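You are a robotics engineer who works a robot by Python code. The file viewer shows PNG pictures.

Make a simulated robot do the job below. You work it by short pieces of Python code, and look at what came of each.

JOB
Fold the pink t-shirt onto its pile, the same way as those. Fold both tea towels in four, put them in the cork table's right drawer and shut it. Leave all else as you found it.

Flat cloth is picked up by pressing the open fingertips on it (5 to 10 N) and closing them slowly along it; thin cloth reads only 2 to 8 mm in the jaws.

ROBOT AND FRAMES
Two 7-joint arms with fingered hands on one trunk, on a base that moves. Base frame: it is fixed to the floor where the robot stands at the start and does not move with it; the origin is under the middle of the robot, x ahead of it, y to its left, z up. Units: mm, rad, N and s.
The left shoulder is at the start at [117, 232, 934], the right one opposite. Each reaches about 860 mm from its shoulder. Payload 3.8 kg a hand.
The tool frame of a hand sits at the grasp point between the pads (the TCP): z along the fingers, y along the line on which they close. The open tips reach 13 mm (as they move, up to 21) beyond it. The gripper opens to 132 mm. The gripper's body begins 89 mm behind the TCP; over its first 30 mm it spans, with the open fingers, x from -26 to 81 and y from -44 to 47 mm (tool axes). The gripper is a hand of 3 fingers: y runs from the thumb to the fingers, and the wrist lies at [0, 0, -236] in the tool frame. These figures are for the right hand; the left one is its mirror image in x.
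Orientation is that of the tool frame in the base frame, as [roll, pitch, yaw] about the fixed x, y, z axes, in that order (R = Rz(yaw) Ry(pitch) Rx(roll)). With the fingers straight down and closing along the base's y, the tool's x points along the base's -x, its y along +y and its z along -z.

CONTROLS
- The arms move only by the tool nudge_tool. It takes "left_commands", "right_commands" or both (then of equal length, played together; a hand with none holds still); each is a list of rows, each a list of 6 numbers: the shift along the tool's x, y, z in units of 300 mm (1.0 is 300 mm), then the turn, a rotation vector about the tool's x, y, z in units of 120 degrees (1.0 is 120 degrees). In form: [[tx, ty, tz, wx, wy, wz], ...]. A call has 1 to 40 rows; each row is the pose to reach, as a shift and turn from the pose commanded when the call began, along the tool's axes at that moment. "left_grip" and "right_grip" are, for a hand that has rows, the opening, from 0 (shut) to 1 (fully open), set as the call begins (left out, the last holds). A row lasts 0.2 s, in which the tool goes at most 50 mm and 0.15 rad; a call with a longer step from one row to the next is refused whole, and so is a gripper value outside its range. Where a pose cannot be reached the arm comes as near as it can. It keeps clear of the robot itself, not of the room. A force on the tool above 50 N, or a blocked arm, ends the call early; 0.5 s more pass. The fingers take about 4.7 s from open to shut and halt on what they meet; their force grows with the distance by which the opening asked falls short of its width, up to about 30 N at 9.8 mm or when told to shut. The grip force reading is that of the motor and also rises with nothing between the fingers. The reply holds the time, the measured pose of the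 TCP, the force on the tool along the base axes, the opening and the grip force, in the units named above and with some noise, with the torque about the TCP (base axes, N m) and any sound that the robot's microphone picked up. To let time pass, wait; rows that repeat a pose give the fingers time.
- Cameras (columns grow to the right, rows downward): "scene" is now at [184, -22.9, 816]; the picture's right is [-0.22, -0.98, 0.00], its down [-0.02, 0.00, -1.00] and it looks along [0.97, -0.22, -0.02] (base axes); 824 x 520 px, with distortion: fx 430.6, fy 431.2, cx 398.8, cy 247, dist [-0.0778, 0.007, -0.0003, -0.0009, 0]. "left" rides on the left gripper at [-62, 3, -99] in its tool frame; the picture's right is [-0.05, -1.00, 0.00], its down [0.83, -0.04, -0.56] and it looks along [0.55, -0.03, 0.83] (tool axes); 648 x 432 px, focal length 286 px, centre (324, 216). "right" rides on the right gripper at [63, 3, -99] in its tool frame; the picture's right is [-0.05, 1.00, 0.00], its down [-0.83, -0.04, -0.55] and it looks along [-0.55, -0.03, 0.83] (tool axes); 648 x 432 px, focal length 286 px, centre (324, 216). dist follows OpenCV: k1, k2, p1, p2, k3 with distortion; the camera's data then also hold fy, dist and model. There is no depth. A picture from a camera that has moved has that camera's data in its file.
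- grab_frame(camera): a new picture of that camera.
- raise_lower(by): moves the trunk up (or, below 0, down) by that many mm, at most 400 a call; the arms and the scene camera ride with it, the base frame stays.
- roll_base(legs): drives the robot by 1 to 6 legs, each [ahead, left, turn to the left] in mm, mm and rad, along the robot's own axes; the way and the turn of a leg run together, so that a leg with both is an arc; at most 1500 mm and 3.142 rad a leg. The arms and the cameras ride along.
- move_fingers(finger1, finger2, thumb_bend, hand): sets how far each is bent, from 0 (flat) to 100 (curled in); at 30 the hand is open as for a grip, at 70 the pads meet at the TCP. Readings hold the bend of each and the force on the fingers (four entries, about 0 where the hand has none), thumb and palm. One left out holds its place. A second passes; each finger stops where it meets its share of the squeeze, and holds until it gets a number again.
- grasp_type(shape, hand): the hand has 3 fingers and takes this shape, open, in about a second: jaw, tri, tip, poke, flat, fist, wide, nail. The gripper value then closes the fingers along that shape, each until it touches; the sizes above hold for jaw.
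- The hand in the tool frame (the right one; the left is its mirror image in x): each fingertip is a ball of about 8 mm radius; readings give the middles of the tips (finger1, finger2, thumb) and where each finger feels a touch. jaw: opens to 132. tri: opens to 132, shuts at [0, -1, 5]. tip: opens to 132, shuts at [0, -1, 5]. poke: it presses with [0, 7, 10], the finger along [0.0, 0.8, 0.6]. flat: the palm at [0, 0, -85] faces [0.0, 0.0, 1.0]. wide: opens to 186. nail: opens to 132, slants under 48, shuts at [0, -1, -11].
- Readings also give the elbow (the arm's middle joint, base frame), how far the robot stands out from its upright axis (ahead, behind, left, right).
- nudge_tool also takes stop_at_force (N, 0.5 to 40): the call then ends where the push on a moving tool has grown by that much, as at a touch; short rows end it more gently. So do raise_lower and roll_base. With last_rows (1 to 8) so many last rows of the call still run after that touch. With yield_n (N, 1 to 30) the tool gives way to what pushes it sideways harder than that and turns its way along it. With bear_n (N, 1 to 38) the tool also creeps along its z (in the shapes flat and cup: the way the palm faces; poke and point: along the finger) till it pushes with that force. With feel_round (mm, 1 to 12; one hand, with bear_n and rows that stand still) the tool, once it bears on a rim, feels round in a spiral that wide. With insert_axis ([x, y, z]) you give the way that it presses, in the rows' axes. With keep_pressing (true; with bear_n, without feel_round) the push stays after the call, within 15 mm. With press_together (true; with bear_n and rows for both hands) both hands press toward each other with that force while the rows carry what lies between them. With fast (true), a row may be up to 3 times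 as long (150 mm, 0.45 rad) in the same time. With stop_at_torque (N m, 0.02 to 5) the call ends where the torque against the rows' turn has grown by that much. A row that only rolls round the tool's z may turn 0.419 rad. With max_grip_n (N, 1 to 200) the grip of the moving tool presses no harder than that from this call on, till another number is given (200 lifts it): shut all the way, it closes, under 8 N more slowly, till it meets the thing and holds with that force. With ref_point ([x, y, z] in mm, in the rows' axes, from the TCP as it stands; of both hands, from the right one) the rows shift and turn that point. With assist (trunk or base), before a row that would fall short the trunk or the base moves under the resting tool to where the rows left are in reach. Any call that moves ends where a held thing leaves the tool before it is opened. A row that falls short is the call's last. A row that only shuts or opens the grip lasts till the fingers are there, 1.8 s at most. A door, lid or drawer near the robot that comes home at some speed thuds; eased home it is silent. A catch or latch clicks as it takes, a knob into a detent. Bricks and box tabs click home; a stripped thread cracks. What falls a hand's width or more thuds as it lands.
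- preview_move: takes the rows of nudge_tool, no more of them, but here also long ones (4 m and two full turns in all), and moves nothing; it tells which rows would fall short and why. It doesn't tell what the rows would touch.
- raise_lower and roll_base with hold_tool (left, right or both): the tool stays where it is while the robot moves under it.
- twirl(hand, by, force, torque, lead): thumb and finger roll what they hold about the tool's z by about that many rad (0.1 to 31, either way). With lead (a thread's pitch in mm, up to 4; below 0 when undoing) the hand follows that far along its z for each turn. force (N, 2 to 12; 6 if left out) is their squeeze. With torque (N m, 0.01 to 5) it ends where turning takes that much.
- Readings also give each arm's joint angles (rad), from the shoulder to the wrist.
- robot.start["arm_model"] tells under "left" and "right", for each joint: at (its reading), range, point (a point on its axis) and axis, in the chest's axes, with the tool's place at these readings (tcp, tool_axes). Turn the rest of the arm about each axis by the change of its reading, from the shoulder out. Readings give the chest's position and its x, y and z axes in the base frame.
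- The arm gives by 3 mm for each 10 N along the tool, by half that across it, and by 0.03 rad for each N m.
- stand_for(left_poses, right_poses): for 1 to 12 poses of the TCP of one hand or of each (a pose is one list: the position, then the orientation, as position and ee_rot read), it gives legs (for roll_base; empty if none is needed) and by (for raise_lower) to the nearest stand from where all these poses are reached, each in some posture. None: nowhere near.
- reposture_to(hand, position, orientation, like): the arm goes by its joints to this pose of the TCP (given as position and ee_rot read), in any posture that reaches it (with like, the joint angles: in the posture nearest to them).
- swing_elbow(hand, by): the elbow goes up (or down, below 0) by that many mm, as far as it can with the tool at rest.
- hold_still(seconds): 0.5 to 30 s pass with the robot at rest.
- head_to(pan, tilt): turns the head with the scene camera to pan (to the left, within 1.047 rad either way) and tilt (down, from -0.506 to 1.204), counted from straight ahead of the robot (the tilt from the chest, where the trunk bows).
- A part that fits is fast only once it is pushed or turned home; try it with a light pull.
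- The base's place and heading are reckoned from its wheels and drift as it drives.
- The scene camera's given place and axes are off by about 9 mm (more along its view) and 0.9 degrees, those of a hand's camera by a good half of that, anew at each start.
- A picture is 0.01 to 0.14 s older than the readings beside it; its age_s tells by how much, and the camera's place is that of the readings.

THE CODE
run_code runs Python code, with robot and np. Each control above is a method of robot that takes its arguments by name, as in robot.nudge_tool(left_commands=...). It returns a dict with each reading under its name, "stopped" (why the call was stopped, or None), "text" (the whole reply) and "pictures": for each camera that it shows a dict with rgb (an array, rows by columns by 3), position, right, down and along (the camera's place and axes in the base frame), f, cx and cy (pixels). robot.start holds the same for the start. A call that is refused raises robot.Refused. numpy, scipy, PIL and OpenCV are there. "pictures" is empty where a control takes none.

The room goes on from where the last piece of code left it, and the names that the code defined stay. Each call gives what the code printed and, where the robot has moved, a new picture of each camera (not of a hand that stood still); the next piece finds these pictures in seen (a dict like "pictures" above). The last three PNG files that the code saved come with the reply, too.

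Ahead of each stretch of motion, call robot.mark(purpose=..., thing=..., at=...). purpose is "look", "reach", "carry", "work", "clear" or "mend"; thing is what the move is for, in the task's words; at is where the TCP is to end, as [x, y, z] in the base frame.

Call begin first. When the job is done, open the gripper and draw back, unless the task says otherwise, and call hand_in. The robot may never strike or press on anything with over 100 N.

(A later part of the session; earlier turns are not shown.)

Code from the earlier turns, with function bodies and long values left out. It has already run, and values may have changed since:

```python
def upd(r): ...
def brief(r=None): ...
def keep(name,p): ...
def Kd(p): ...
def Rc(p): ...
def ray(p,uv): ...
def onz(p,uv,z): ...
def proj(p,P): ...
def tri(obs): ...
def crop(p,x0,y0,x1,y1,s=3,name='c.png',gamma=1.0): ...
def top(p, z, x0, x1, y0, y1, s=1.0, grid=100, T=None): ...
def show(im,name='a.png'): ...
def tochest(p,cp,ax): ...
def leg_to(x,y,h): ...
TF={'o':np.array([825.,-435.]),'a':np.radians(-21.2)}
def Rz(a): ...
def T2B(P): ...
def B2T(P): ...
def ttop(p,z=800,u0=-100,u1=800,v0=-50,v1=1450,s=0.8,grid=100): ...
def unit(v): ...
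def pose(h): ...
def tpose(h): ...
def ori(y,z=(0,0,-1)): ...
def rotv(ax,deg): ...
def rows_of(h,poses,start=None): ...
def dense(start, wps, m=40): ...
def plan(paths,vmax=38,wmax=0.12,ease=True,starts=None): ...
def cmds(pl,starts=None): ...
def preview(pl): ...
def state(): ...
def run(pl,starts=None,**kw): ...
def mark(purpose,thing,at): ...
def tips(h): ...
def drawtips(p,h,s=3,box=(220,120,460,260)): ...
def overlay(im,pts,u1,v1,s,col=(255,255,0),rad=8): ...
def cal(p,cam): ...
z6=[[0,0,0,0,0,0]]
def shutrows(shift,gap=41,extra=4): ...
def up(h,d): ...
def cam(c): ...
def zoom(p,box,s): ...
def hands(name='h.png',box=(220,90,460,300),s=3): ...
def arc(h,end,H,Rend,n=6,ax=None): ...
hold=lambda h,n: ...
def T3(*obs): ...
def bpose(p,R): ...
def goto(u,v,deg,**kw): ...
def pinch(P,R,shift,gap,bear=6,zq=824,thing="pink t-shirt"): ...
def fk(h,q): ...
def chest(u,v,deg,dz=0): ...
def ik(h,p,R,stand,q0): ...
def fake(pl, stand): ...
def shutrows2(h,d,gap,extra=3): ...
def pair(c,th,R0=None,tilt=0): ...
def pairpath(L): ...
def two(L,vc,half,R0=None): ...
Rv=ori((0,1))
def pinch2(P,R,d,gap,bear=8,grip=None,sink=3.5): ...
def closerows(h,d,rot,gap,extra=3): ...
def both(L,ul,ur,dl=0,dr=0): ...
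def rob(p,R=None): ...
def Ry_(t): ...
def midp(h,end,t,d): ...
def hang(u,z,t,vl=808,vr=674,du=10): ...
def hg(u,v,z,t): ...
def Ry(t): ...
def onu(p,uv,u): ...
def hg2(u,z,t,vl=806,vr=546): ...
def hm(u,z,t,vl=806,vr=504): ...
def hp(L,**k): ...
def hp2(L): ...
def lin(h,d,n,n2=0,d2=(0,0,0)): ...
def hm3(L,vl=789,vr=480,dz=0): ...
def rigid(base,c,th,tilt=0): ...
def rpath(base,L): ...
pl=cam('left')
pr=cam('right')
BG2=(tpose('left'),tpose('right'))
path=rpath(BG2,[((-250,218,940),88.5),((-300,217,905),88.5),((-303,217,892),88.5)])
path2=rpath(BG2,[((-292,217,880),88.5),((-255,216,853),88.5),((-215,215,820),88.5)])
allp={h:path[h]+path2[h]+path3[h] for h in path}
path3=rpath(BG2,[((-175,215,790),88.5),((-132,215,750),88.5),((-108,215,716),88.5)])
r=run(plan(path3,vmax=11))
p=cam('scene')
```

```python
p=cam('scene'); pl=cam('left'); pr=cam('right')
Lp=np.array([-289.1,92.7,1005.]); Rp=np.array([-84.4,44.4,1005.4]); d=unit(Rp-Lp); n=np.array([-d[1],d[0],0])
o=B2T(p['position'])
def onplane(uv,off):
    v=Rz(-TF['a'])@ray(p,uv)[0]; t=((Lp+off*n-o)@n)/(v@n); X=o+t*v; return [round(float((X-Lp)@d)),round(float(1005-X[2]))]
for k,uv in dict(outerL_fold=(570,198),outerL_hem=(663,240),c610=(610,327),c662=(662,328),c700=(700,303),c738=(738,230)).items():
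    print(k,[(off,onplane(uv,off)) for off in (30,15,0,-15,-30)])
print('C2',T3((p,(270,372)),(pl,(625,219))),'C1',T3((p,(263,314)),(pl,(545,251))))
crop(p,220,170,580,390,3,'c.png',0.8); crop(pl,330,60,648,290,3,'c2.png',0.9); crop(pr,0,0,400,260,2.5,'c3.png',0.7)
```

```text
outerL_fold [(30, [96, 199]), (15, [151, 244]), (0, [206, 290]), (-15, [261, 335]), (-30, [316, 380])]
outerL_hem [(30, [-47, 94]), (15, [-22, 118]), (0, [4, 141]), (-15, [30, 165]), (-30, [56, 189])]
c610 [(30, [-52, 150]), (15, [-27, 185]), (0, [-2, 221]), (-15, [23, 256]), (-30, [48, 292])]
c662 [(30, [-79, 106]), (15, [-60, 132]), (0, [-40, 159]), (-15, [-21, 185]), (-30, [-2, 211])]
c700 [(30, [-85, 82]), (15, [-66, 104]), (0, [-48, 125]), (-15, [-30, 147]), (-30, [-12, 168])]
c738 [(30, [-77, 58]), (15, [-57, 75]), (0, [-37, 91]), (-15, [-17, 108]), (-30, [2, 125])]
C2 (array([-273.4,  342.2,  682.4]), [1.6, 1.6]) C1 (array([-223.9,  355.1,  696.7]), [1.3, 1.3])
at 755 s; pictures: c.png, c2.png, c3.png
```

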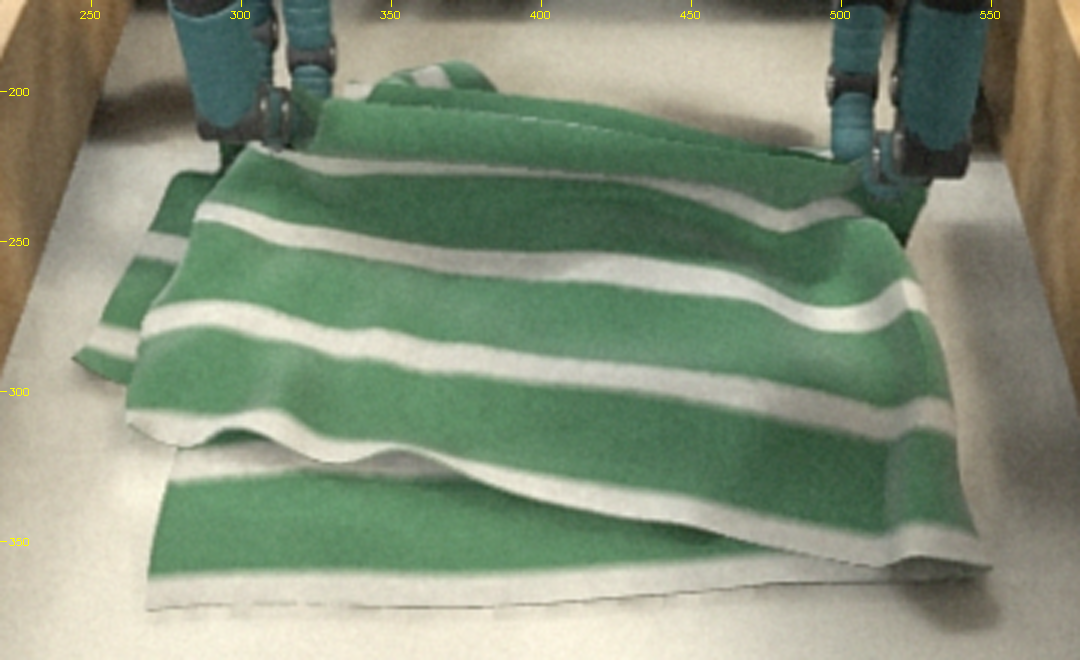

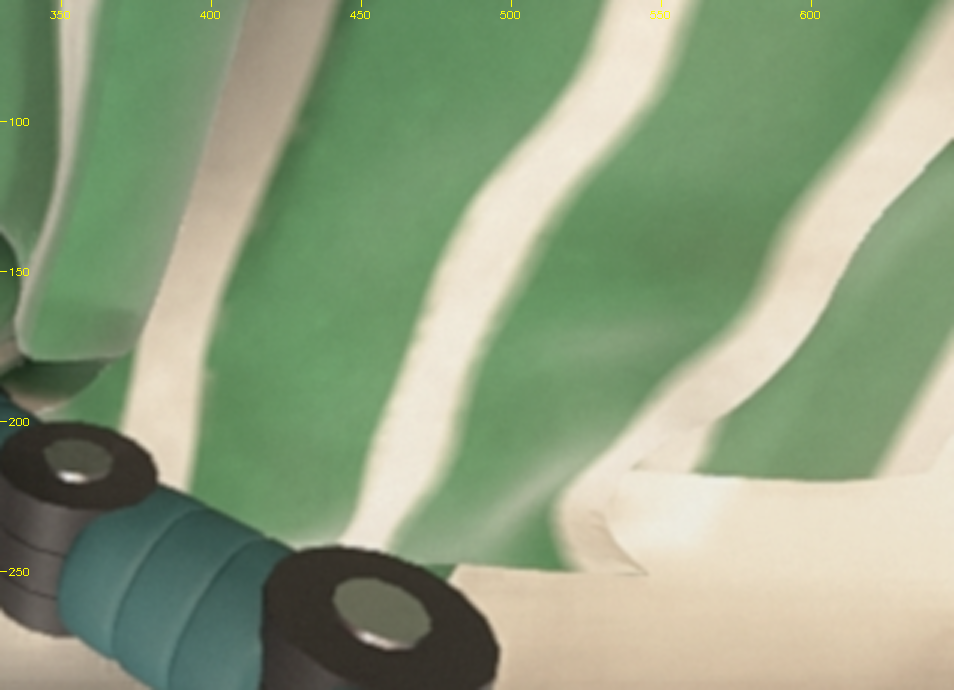

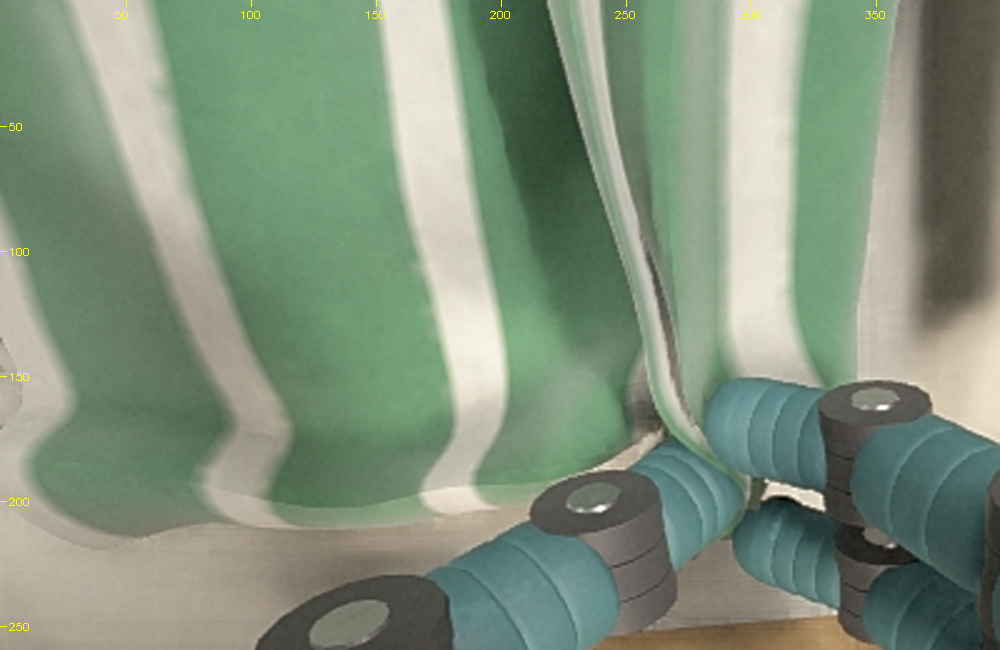

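```python
path=rpath(BG2,[((-122,215,765),88.5),((-122,215,850),88.5),((-98,215,897),88.5),((-70,215,898),88.5)])
path2=rpath(BG2,[((-78,215,881),88.5),((-112,215,856),88.5),((-160,215,813),88.5)])
path3=rpath(BG2,[((-210,215,765),88.5),((-245,215,726),88.5),((-254,215,710),88.5)])
allp={h:path[h]+path2[h]+path3[h] for h in path}
r=preview(plan(allp,vmax=20))
if 'every row' in r['text']:
    mark('mend','green tea towel',path3['left'][-1][0])
    pa=plan(path,vmax=20); pb=plan(path2,vmax=11,starts={h:pa[h][-1] for h in pa})
    r=run({h:pa[h]+pb[h] for h in pa}); state()
```

```text
every row is in reach
left fingertips at the last pose, as now bent (base frame): [[715.0, -62.0, 705.0], [734.0, -44.0, 707.0], [711.0, -47.0, 709.0]]
right fingertips at the last pose, as now bent (base frame): [[622.0, -225.0, 709.0], [614.0, -248.0, 708.0], [606.0, -231.0, 708.0]]
left joints allow a turn about the tool's z of: [0.873, -5.411]
right joints allow a turn about the tool's z of: [2.269, -4.189]
stops so far: 2
t=761.1 stopped=None 
 left: [-157.2  319.7  812.5] y=[ 1.   -0.02 -0.  ] z=[-0.   -0.04 -1.  ] F=[-0.6 -0.3 -0.2] gap=4.6 gf=29.3 ff=[0.1, 0.0, 0.0, 0.1, 0.1, 0.0] q=[1.382, 0.684, -1.419, 1.522, -1.721, 1.283, -2.032] elb=[-303.  576. 1129.]
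 right: [-162.3  110.5  813. ] y=[ 1.   -0.05  0.02] z=[ 0.02 -0.   -1.  ] F=[ 0.   1.  -0.2] gap=9.2 gf=30.0 ff=[0.0, 0.0, 0.0, 0.1, 0.0, 0.0] q=[1.173, 0.709, -1.138, 1.595, 1.215, -1.496, 1.124] elb=[-331. -137. 1080.]
 base [-631.  233.] -0.1 chest [-645.  234. 1182.]
at 761 s; pictures: scene, right, left
```

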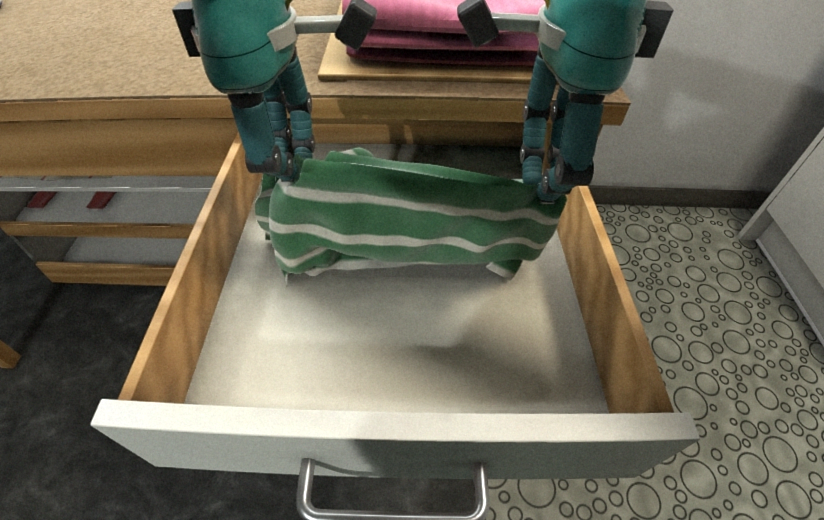

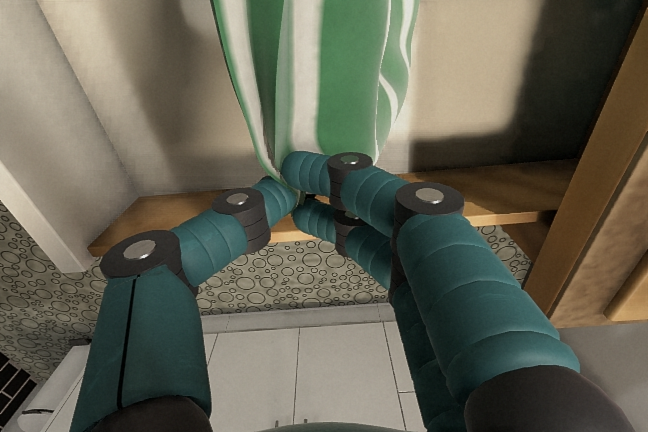

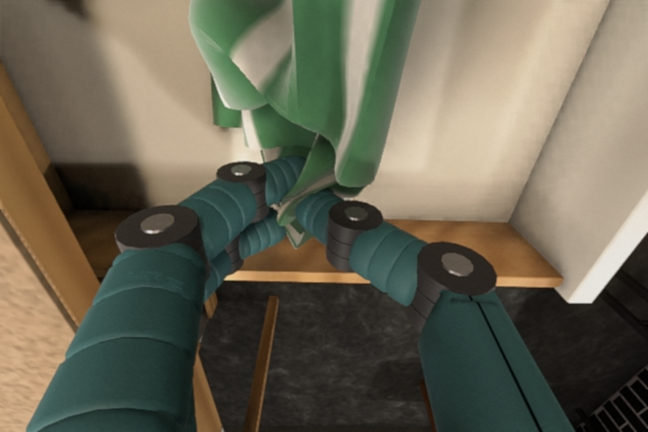

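```python
r=run(plan(rpath(BG2,[((-205,215,808),88.5),((-222,215,790),88.5)]),vmax=11)); state()
p=cam('scene'); crop(p,220,150,600,370,3,'c.png',0.7)
```

```text
left joints allow a turn about the tool's z of: [1.222, -5.236]
right joints allow a turn about the tool's z of: [2.094, -4.363]
stops so far: 2
t=763.7 stopped=None 
 left: [-219.7  320.1  789.9] y=[ 1.   -0.01 -0.01] z=[-0.01 -0.04 -1.  ] F=[-0.7 -0.2 -0.4] gap=4.6 gf=29.9 ff=[0.0, 0.0, 0.1, 0.0, 0.1, 0.0] q=[1.321, 0.735, -1.461, 1.747, -1.82, 1.257, -1.838] elb=[-314.  597. 1116.]
 right: [-224.4  110.4  789.9] y=[ 1.   -0.05  0.02] z=[ 0.02  0.   -1.  ] F=[-0.1  0.7 -0.6] gap=9.2 gf=29.1 ff=[0.0, 0.0, 0.0, 0.0, 0.1, 0.0] q=[1.07, 0.763, -1.168, 1.827, 1.124, -1.491, 1.283] elb=[-353. -160. 1060.]
 base [-631.  233.] -0.1 chest [-645.  234. 1182.]
at 764 s; pictures: scene, right, left, c.png
```

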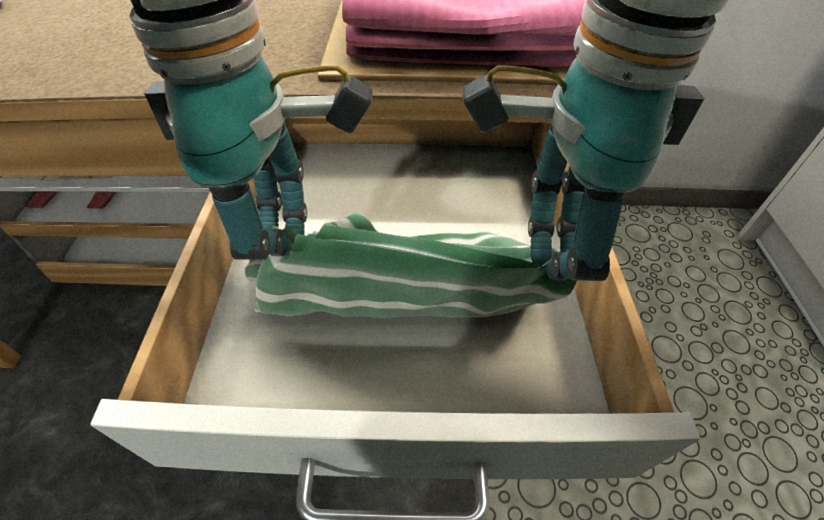

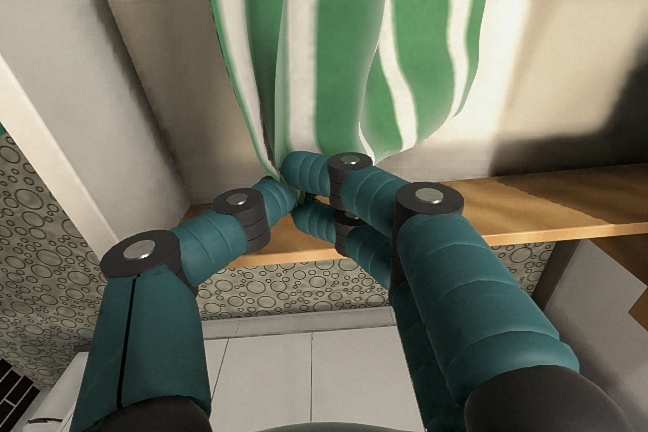

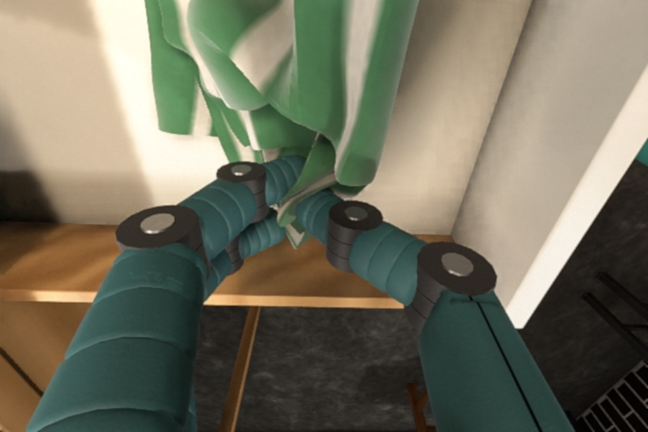

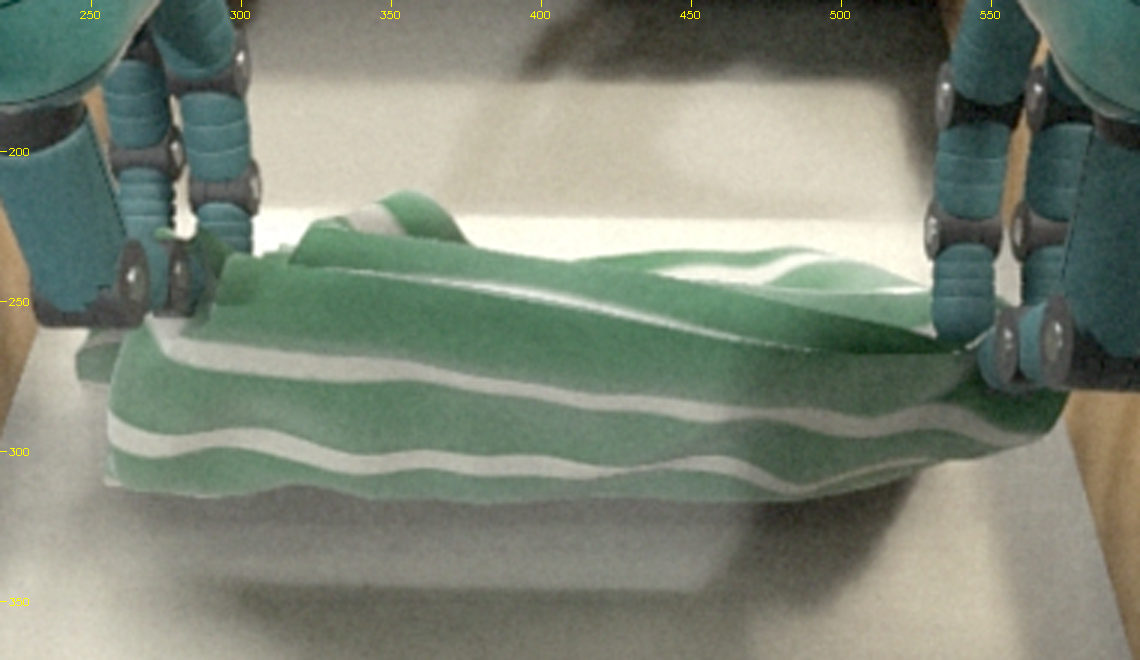

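```python
p=cam('scene'); pl=cam('left'); pr=cam('right')
print('R ends',[B2T(onz(pr,uv,692)).round().tolist() for uv in [(484,10),(470,85),(440,130),(400,152)]])
print('L ends',[B2T(onz(pl,uv,684)).round().tolist() for uv in [(150,10),(160,130)]])
print('R wall',[B2T(onz(pr,uv,766)).round().tolist() for uv in [(10,70),(110,250)]],[B2T(onz(pr,uv,681)).round().tolist() for uv in [(100,10),(190,205)]])
print('L wall',[B2T(onz(pl,uv,766)).round().tolist() for uv in [(640,100),(510,325)]],[B2T(onz(pl,uv,681)).round().tolist() for uv in [(528,10),(452,235)]])
for h in ('left','right'): print(h,[B2T(t).round().tolist() for t in tips(h)])
# thumb middle joint by triangulation
print('thumb joint L',T3((p,(264,243)),(pl,(457,264))),'R',T3((p,(572,264)),(pr,(139,250))))
```

```text
R ends [[-124.0, 166.0, 692.0], [-124.0, 126.0, 692.0], [-140.0, 98.0, 692.0], [-167.0, 84.0, 692.0]]
L ends [[-115.0, 250.0, 684.0], [-102.0, 321.0, 684.0]]
R wall [[-339.0, 165.0, 766.0], [-347.0, 75.0, 766.0]] [[-346.0, 188.0, 681.0], [-342.0, 51.0, 681.0]]
L wall [[-348.0, 278.0, 766.0], [-348.0, 421.0, 766.0]] [[-339.0, 242.0, 681.0], [-338.0, 408.0, 681.0]]
left [[-206.0, 307.0, 784.0], [-196.0, 332.0, 786.0], [-215.0, 321.0, 789.0]]
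right [[-232.0, 123.0, 788.0], [-233.0, 99.0, 788.0], [-245.0, 110.0, 788.0]]
thumb joint L (array([-255.7,  316.3,  828.5]), [1.1, 1.1]) R (array([-272.9,  126. ,  831.2]), [3.0, 3.0])
at 764 s; pictures: none, as the robot has not moved
```

```python
RL=tpose('left')[1]; RR=tpose('right')[1]
path={'left':[(np.array([-255,320,755.]),RL),(np.array([-276,320,727.]),RL),(np.array([-282,320,712.]),RL)],
      'right':[(np.array([-250,110,755.]),RR),(np.array([-265,110,726.]),RR),(np.array([-269,110,710.]),RR)]}
mark('carry','green tea towel',path['left'][-1][0])
r=run(plan(path,vmax=10),stop_at_force=6); state()
p=cam('scene'); show(ttop(p,695,-360,40,30,440,1.8,50),'t.png')
```

```text
left joints allow a turn about the tool's z of: [1.571, -5.411]
right joints allow a turn about the tool's z of: [2.618, -4.887]
stops so far: 2
t=768.3 stopped=None 
 left: [-281.3  320.5  712.2] y=[ 1.   -0.01 -0.01] z=[-0.01 -0.04 -1.  ] F=[-0.6 -0.2  0.1] gap=4.6 gf=30.2 ff=[0.1, 0.0, 0.2, 0.0, 0.0, 0.0] q=[1.176, 0.689, -1.562, 1.81, -2.037, 1.173, -1.691] elb=[-332.  598. 1067.]
 right: [-269.5  110.3  710. ] y=[ 1.   -0.05  0.02] z=[ 0.02  0.   -1.  ] F=[-0.1  0.5  1.2] gap=9.2 gf=29.4 ff=[0.0, 0.0, 0.0, 0.1, 0.1, 0.0] q=[0.932, 0.724, -1.272, 1.822, 0.953, -1.374, 1.337] elb=[-379. -161. 1018.]
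 base [-631.  233.] -0.1 chest [-645.  234. 1182.]
at 768 s; pictures: scene, right, left, t.png
```

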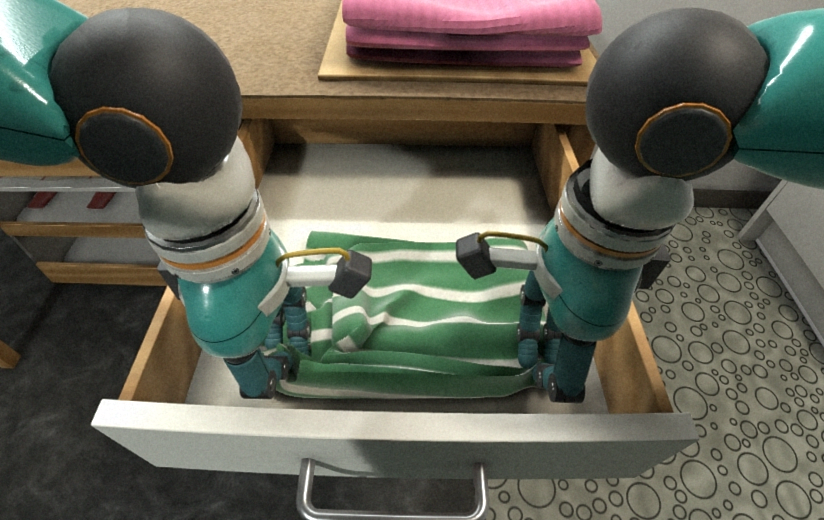

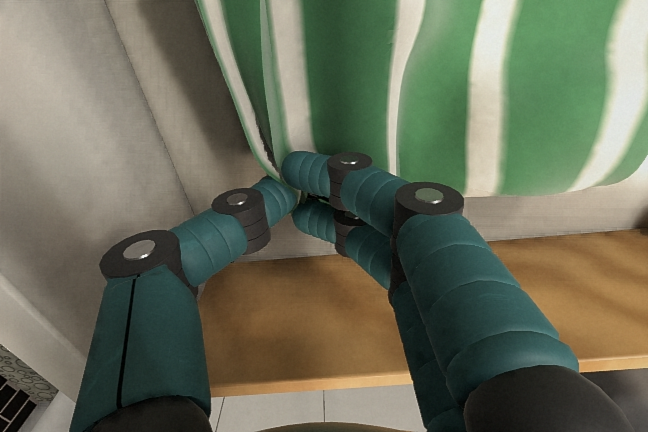

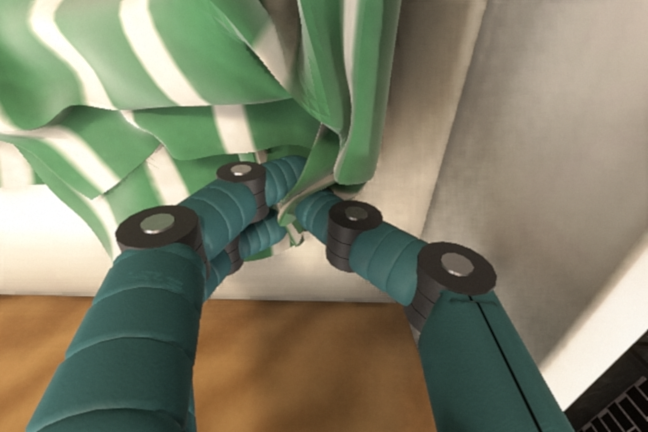

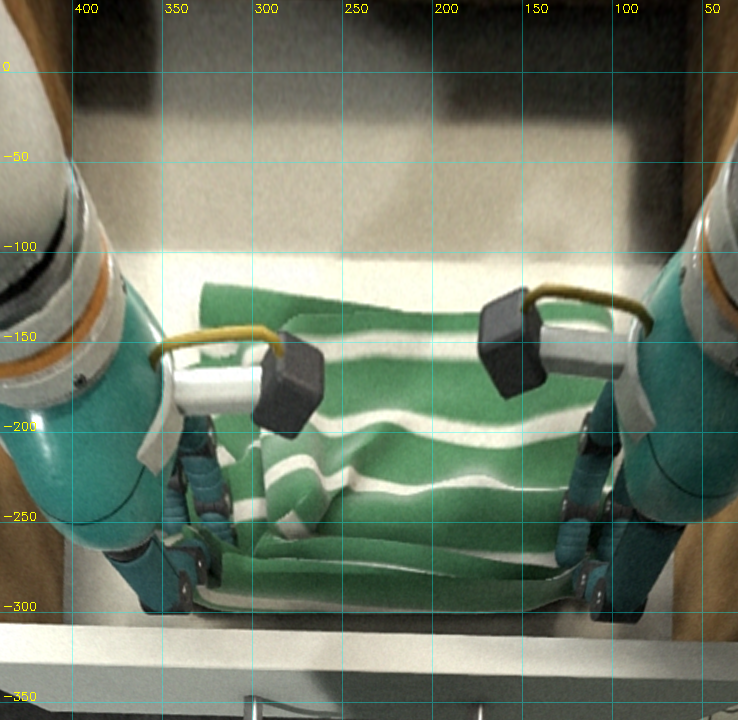

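```python
mark('clear','green tea towel',[-262,322,830])
r=upd(robot.nudge_tool(left_commands=lin('left',(3,0,5),8),right_commands=lin('right',(6,0,6),8),left_grip=0.24,right_grip=0.24)); state()
path={'left':[up('left',(0,4,30)),up('left',(8,12,110))],'right':[up('right',(0,-4,30)),up('right',(8,-12,110))]}
r=run(plan(path,vmax=16)); state()
p=cam('scene'); show(ttop(p,695,-360,40,30,440,1.8,50),'t.png')
```

```text
t=771.1 stopped=None 
 left: [-274.4  321.5  716. ] y=[ 1.   -0.01 -0.01] z=[-0.01 -0.03 -1.  ] F=[ 8.3  0.5 -3.1] gap=31.7 gf=0.0 ff=[0.1, 0.0, 0.1, 0.1, 8.8, 0.0] q=[1.185, 0.693, -1.555, 1.801, -2.025, 1.175, -1.702] elb=[-331.  598. 1070.]
 right: [-264.2  109.2  716.3] y=[ 1.   -0.05  0.02] z=[ 0.02  0.   -1.  ] F=[-0.1  0.3 -0.5] gap=32.0 gf=0.0 ff=[0.0, 0.0, 0.0, 0.0, 0.0, 0.0] q=[0.942, 0.73, -1.262, 1.822, 0.969, -1.382, 1.33] elb=[-377. -162. 1022.]
 base [-631.  233.] -0.1 chest [-645.  234. 1182.]
left joints allow a turn about the tool's z of: [1.396, -5.061]
right joints allow a turn about the tool's z of: [1.92, -4.538]
stops so far: 2
t=774.3 stopped=None 
 left: [-270.6  332.7  826.8] y=[ 1.   -0.01 -0.01] z=[-0.01 -0.03 -1.  ] F=[-0.6  0.4 -0.3] gap=32.9 gf=0.2 ff=[0.0, 0.0, 0.0, 0.1, 0.0, 0.1] q=[1.356, 0.848, -1.463, 2.018, -1.827, 1.3, -1.674] elb=[-322.  625. 1141.]
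 right: [-255.7   97.4  826. ] y=[ 1.   -0.05  0.02] z=[ 0.02  0.   -1.  ] F=[-0.2  0.5 -0.2] gap=32.0 gf=0.0 ff=[0.1, 0.0, 0.0, 0.0, 0.0, 0.1] q=[1.082, 0.857, -1.14, 2.014, 1.176, -1.548, 1.374] elb=[-360. -185. 1078.]
 base [-631.  233.] -0.1 chest [-645.  234. 1182.]
at 774 s; pictures: scene, right, left, t.png
```

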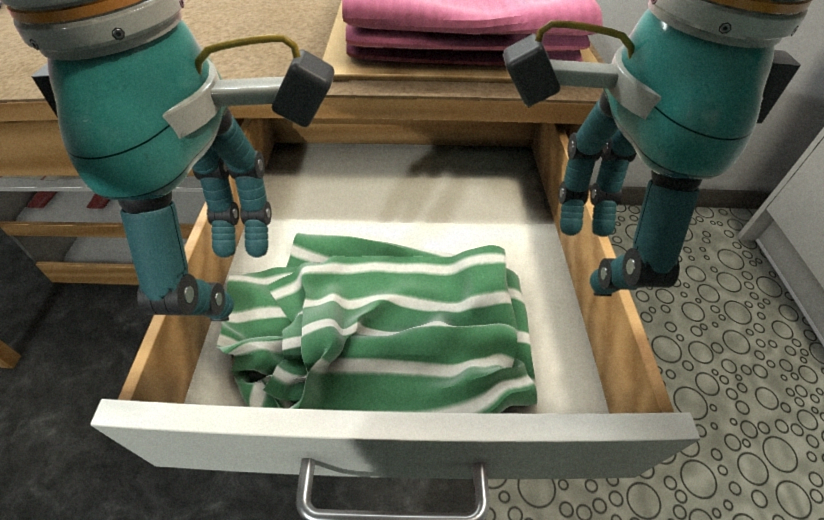

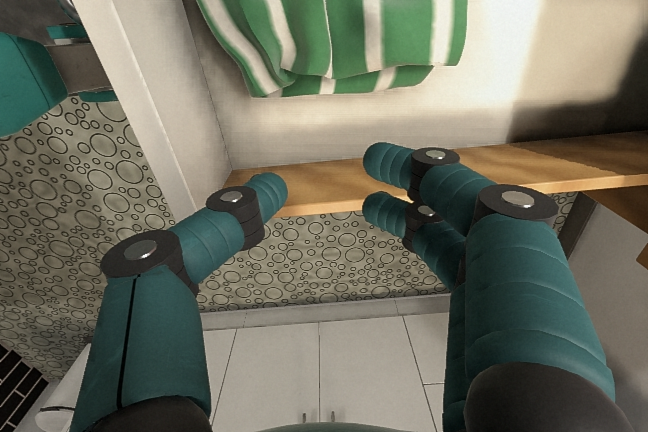

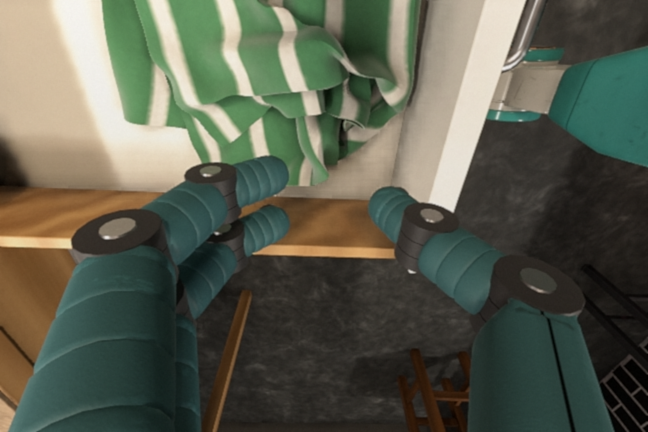

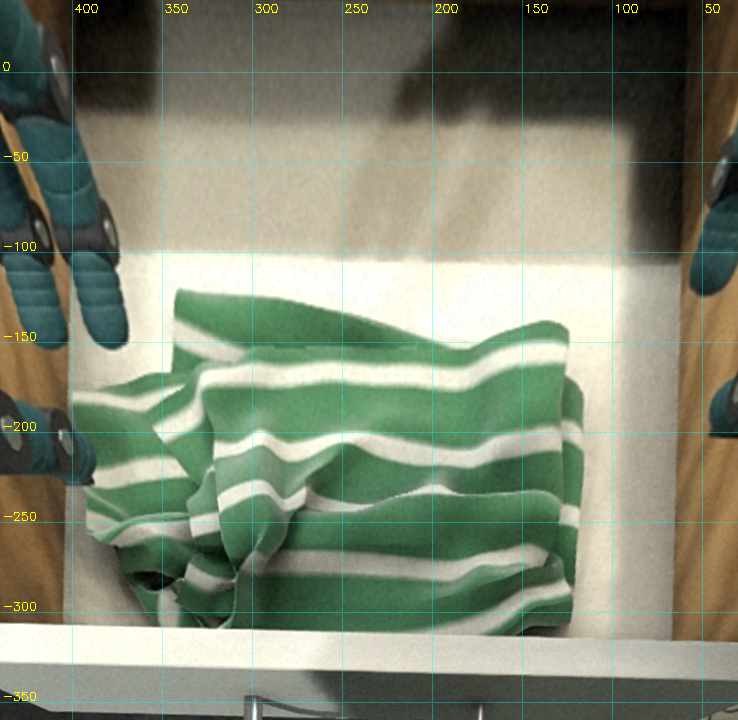

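```python
p=cam('scene'); pl=cam('left'); pr=cam('right')
crop(p,200,215,560,425,3.2,'c.png',0.8); crop(pl,90,0,440,220,3.2,'c2.png',0.9); crop(pr,170,0,500,130,3.2,'c3.png',0.8)
```

```text
at 774 s; pictures: c.png, c2.png, c3.png
```

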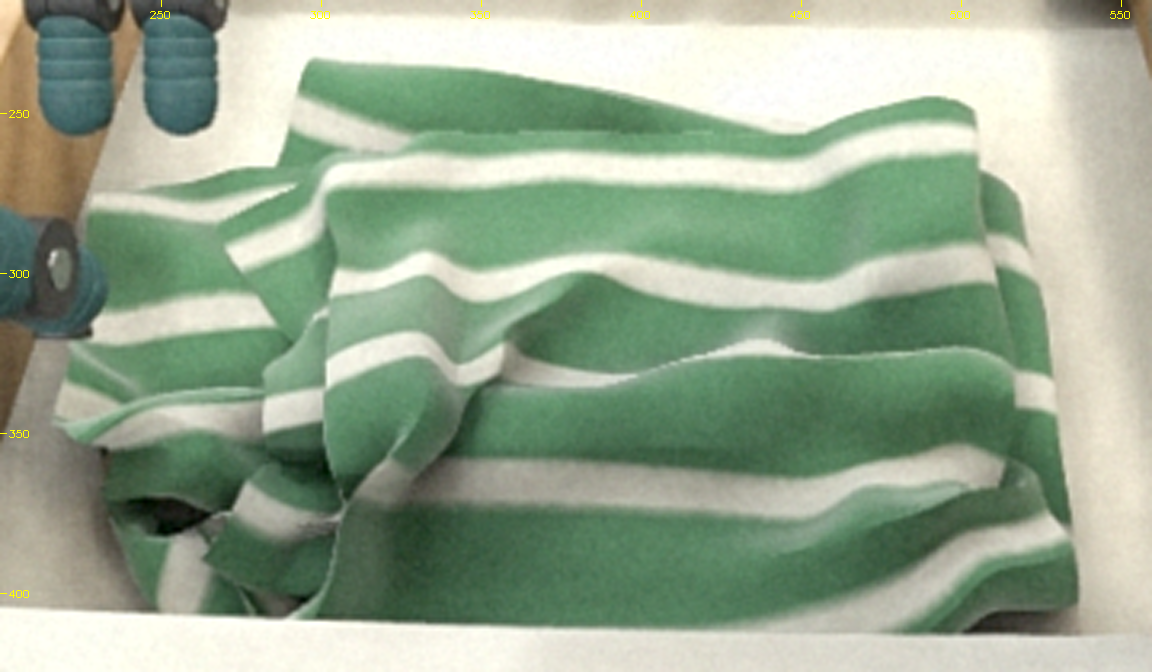

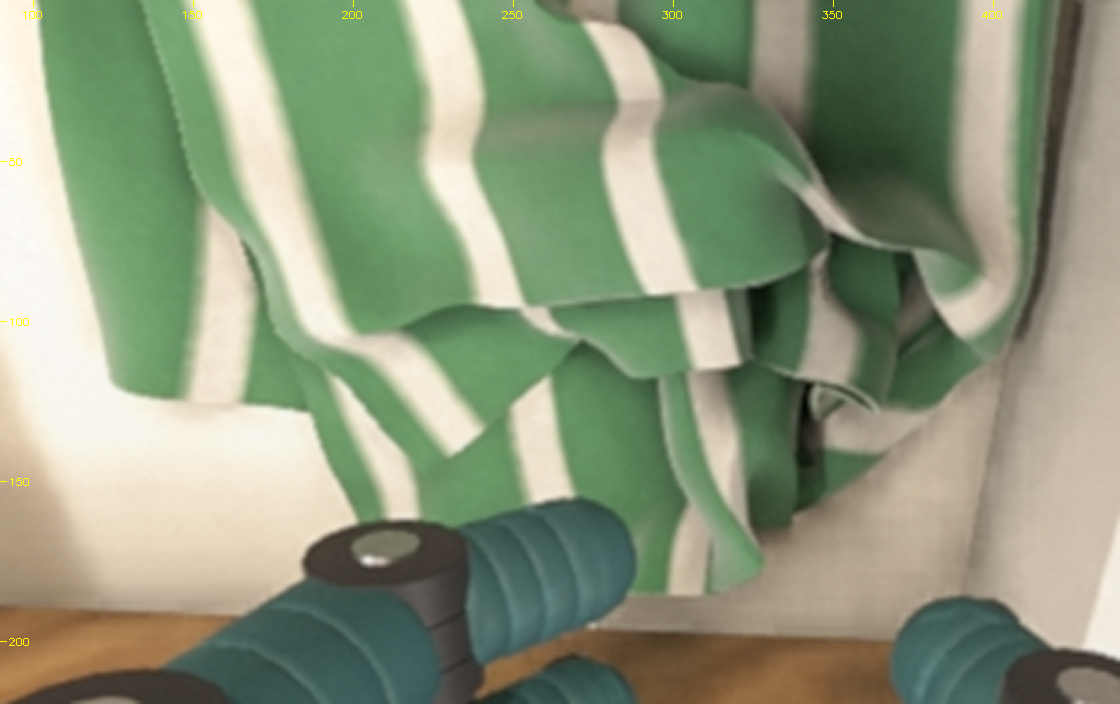

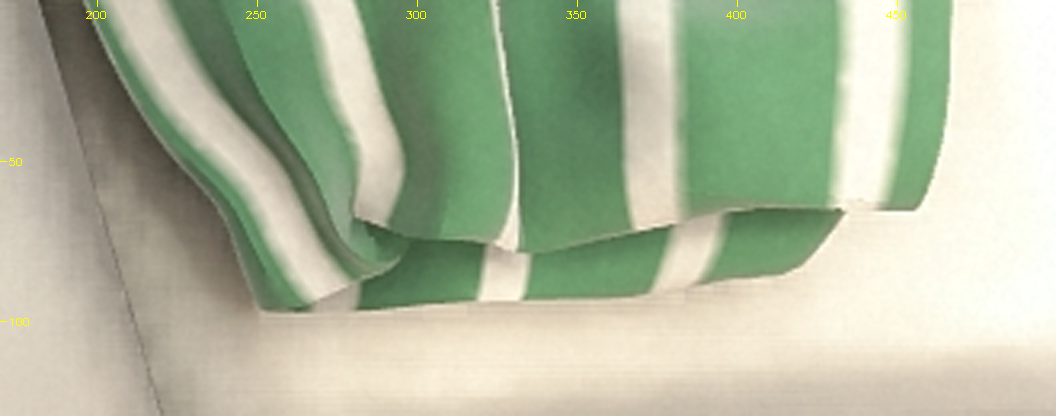

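```python
print('C4 stripe end',T3((p,(273.4,295.6)),(pl,(235,138.5))))
print('C4 corner',T3((p,(267,285.3)),(pl,(224,147))))
print('C4 hem in',T3((p,(292,323)),(pl,(271,108))))
print('ridge s1',T3((p,(303,271)),(pl,(197,105))),'s2',T3((p,(303,303)),(pl,(246,95))),'s3',T3((p,(302,330)),(pl,(300,91))))
print('C2',T3((p,(296,234)),(pl,(127,121))), 'C3',B2T(onz(p,(229,275),686)).round(),B2T(onz(p,(270,268),688)).round())
print('top fold corner',T3((p,(504.7,250)),(pr,(456,65))),'stripe1',T3((p,(505,258)),(pr,(438,64))),'stripe2',T3((p,(510,296)),(pr,(375,70))))
print('bottom fold edge',T3((p,(517,275)),(pr,(418,84))),T3((p,(521,296)),(pr,(381,90))))
print('left wall', [B2T(onz(pl,uv,681)).round().tolist() for uv in [(100,191),(380,198)]],[B2T(onz(pl,uv,752)).round().tolist() for uv in [(30,238),(350,248)]], B2T(onz(p,(230,270),681)).round())
print('front wall',[B2T(onz(pl,uv,766)).round().tolist() for uv in [(487,10),(432,200)]])
show(np.hstack([ttop(p,692,-300,-100,260,430,3,25),ttop(pl,692,-300,-100,260,430,3,25)]),'t.png')
RD=Rz(np.radians(-91.5))@Rv
for z in (1030,1060,1090):
  for u in (-110,-170):
    r=robot.preview_move(**cmds({'left':[(np.array([u,360,z]),RD)],'right':[(np.array([u,135,z]),RD)]})); print(z,u,r['text'][:150].replace('\n',' | '))
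```

```text
C4 stripe end (array([-193.7,  352.4,  683.2]), [2.8, 2.8])
C4 corner (array([-184.5,  359.2,  687.3]), [3.2, 3.2])
C4 hem in (array([-227.6,  326.1,  689.2]), [4.1, 4.1])
ridge s1 (array([-171.6,  324. ,  694.7]), [3.3, 3.3]) s2 (array([-211.3,  316.3,  698.1]), [4.7, 4.7]) s3 (array([-253. ,  308.2,  720.2]), [4.0, 4.0])
C2 (array([-97.2, 346.1, 668.8]), [4.4, 4.4]) C3 [-170.  405.  686.] [-163.  364.  688.]
top fold corner (array([-156.2,  124.8,  706.4]), [2.7, 2.7]) stripe1 (array([-170.7,  127.5,  711.3]), [2.9, 2.9]) stripe2 (array([-212.8,  128.6,  708.1]), [3.6, 3.6])
bottom fold edge (array([-178. ,  113.3,  694.3]), [3.1, 3.1]) (array([-206.8,  114.4,  699.6]), [4.5, 4.5])
left wall [[-58.0, 406.0, 681.0], [-327.0, 404.0, 681.0]] [[-50.0, 410.0, 752.0], [-292.0, 411.0, 752.0]] [-160.  408.  681.]
front wall [[-342.0, 260.0, 766.0], [-340.0, 360.0, 766.0]]
1030 -110 every row is in reach | left fingertips at the last pose, as now bent (base frame): [[870.0, -80.0, 1026.0], [879.0, -58.0, 1026.0], [829.0, -50.0, 1027
1030 -170 every row is in reach | left fingertips at the last pose, as now bent (base frame): [[814.0, -58.0, 1026.0], [823.0, -36.0, 1026.0], [773.0, -28.0, 1027
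1060 -110 every row is in reach | left fingertips at the last pose, as now bent (base frame): [[870.0, -80.0, 1056.0], [879.0, -58.0, 1056.0], [829.0, -50.0, 1057
1060 -170 every row is in reach | left fingertips at the last pose, as now bent (base frame): [[814.0, -58.0, 1056.0], [823.0, -36.0, 1056.0], [773.0, -28.0, 1057
1090 -110 every row is in reach | left fingertips at the last pose, as now bent (base frame): [[870.0, -80.0, 1086.0], [879.0, -58.0, 1086.0], [829.0, -50.0, 1087
1090 -170 every row is in reach | left fingertips at the last pose, as now bent (base frame): [[814.0, -58.0, 1086.0], [823.0, -36.0, 1086.0], [773.0, -28.0, 1087
at 774 s; pictures: scene, t.png
```

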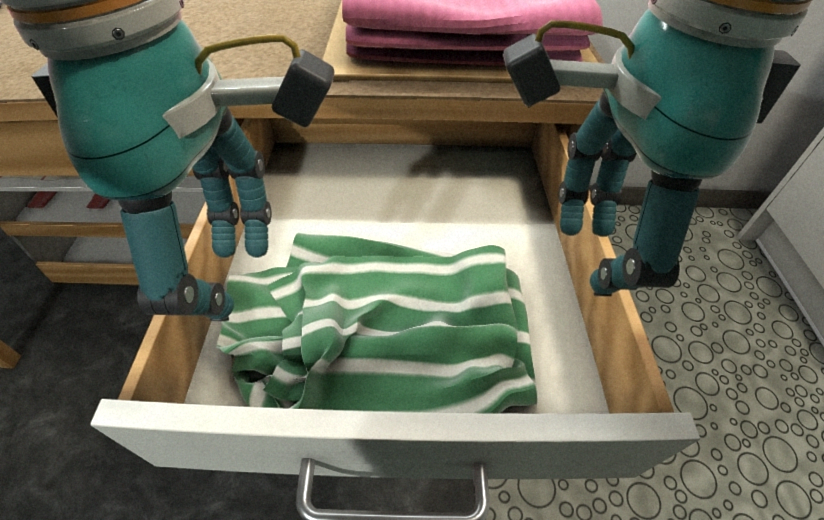

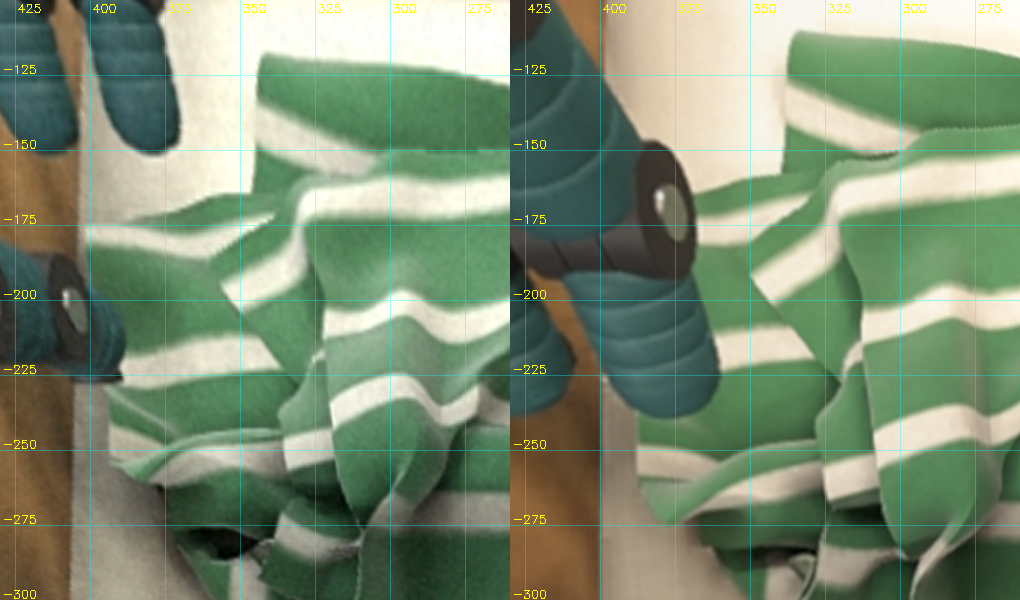

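```python
RLd=Ry(-16)@RD
path={'left':[(np.array([-200,340,775.]),Ry(-10)@RD),(np.array([-170,339,722.]),RLd)],'right':[(np.array([-195,138,775.]),RD),(np.array([-172,147,724.]),RD)]}
pl=plan(path,vmax=18); r=preview(pl)
if 'every row' in r['text']:
    mark('mend','green tea towel',path['left'][-1][0])
    r=run(pl,right_grip=0.33); state()
    for h in ('left','right'): print(h,[B2T(t).round().tolist() for t in tips(h)])
    p=cam('scene'); crop(p,200,190,580,400,3,'c.png',0.8)
```

```text
every row is in reach
left fingertips at the last pose, as now bent (base frame): [[807.0, -78.0, 724.0], [816.0, -56.0, 725.0], [768.0, -49.0, 712.0]]
right fingertips at the last pose, as now bent (base frame): [[744.0, -234.0, 719.0], [735.0, -256.0, 719.0], [695.0, -226.0, 720.0]]
left joints allow a turn about the tool's z of: [1.92, -5.411]
right joints allow a turn about the tool's z of: [2.793, -4.189]
stops so far: 2
t=777.2 stopped=None 
 left: [-170.6  339.2  722.4] y=[ 0.96 -0.03  0.27] z=[ 0.27  0.   -0.96] F=[-0.5  0.2  0. ] gap=32.9 gf=0.0 ff=[0.1, 0.0, 0.1, 0.1, 0.0, 0.1] q=[1.236, 0.686, -1.578, 1.669, -2.248, 1.105, -1.703] elb=[-323.  591. 1082.]
 right: [-172.3  147.7  724.2] y=[ 1.   -0.03  0.  ] z=[ 0. -0. -1.] F=[-0.1  0.4 -0.7] gap=43.5 gf=0.0 ff=[0.0, 0.0, 0.0, 0.0, 0.0, 0.1] q=[1.093, 0.531, -1.216, 1.395, 1.098, -1.375, 1.093] elb=[-336.  -92. 1032.]
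 base [-631.  233.] -0.1 chest [-645.  234. 1182.]
left [[-146.0, 327.0, 724.0], [-146.0, 351.0, 724.0], [-193.0, 340.0, 712.0]]
right [[-142.0, 160.0, 720.0], [-143.0, 134.0, 719.0], [-203.0, 148.0, 720.0]]
at 777 s; pictures: scene, right, left, c.png
```

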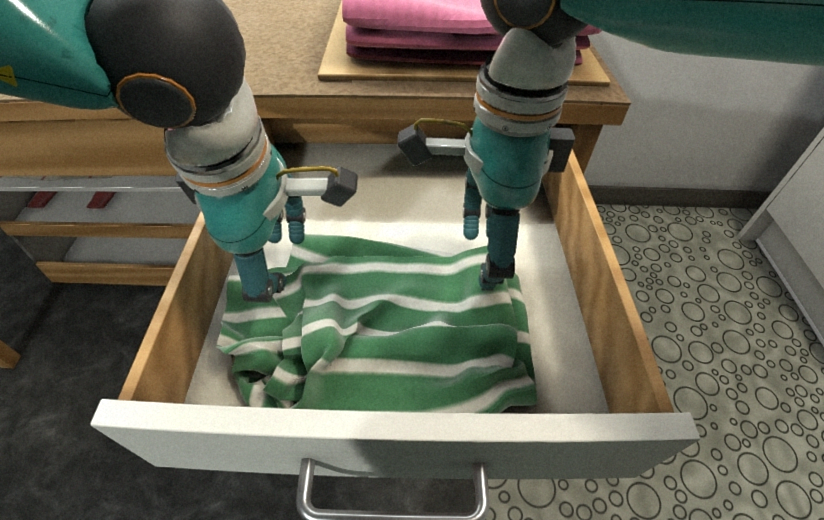

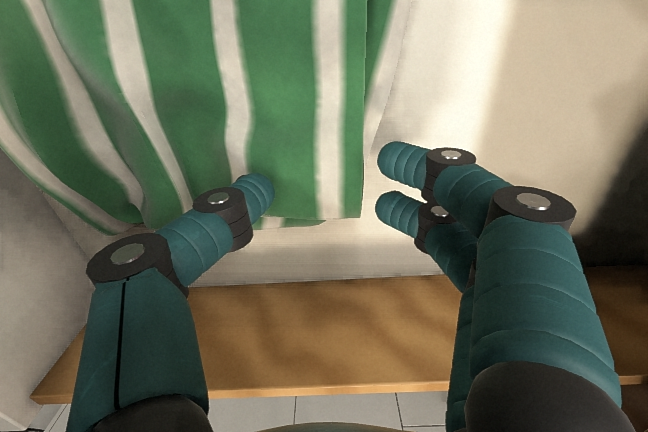

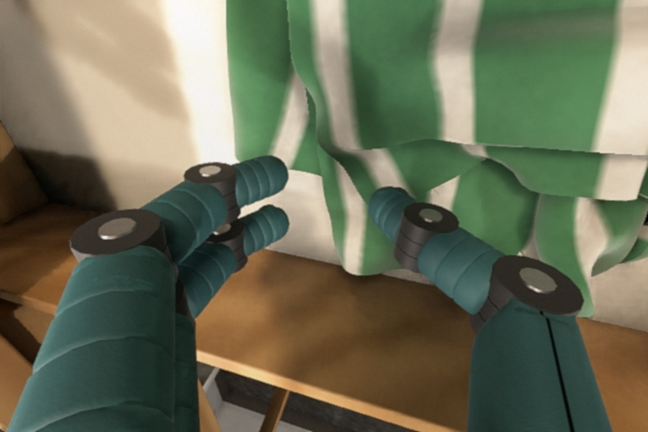

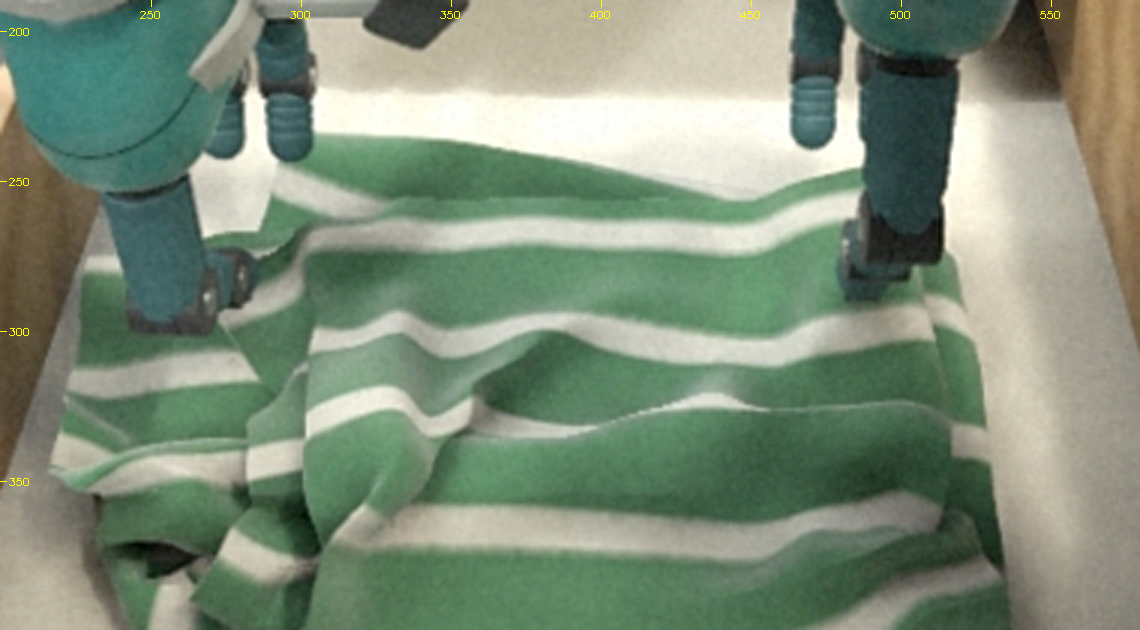

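```python
r=run(plan({'right':[(np.array([-170,146,710.]),RD)]},vmax=6))
r=upd(robot.nudge_tool(right_commands=z6*6,bear_n=5)); state()
print([B2T(t).round().tolist() for t in tips('right')])
p=cam('scene'); crop(p,420,190,560,330,5,'c.png',0.8); crop(cam('right'),200,60,500,270,3,'c2.png',0.8)
```

```text
right joints allow a turn about the tool's z of: [2.793, -4.189]
stops so far: 2
t=780.0 stopped=None 
 left: [-170.6  339.3  722.7] y=[ 0.96 -0.03  0.27] z=[ 0.27  0.   -0.96] F=[-0.5  0.1  0.1] gap=32.9 gf=0.1 ff=[0.1, 0.0, 0.0, 0.0, 0.0, 0.0] q=[1.236, 0.686, -1.578, 1.67, -2.248, 1.105, -1.703] elb=[-323.  592. 1082.]
 right: [-169.5  145.1  697.6] y=[ 1.   -0.03  0.  ] z=[ 0. -0. -1.] F=[-0.1  0.4  1.4] gap=43.7 gf=0.1 ff=[0.0, 0.0, 0.0, 0.1, 0.0, 0.0] q=[1.065, 0.494, -1.229, 1.311, 1.075, -1.325, 1.051] elb=[-341.  -84. 1020.]
 base [-631.  233.] -0.1 chest [-645.  234. 1182.]
[[-139.0, 157.0, 693.0], [-140.0, 132.0, 693.0], [-200.0, 146.0, 693.0]]
at 780 s; pictures: scene, right, c.png, c2.png
```

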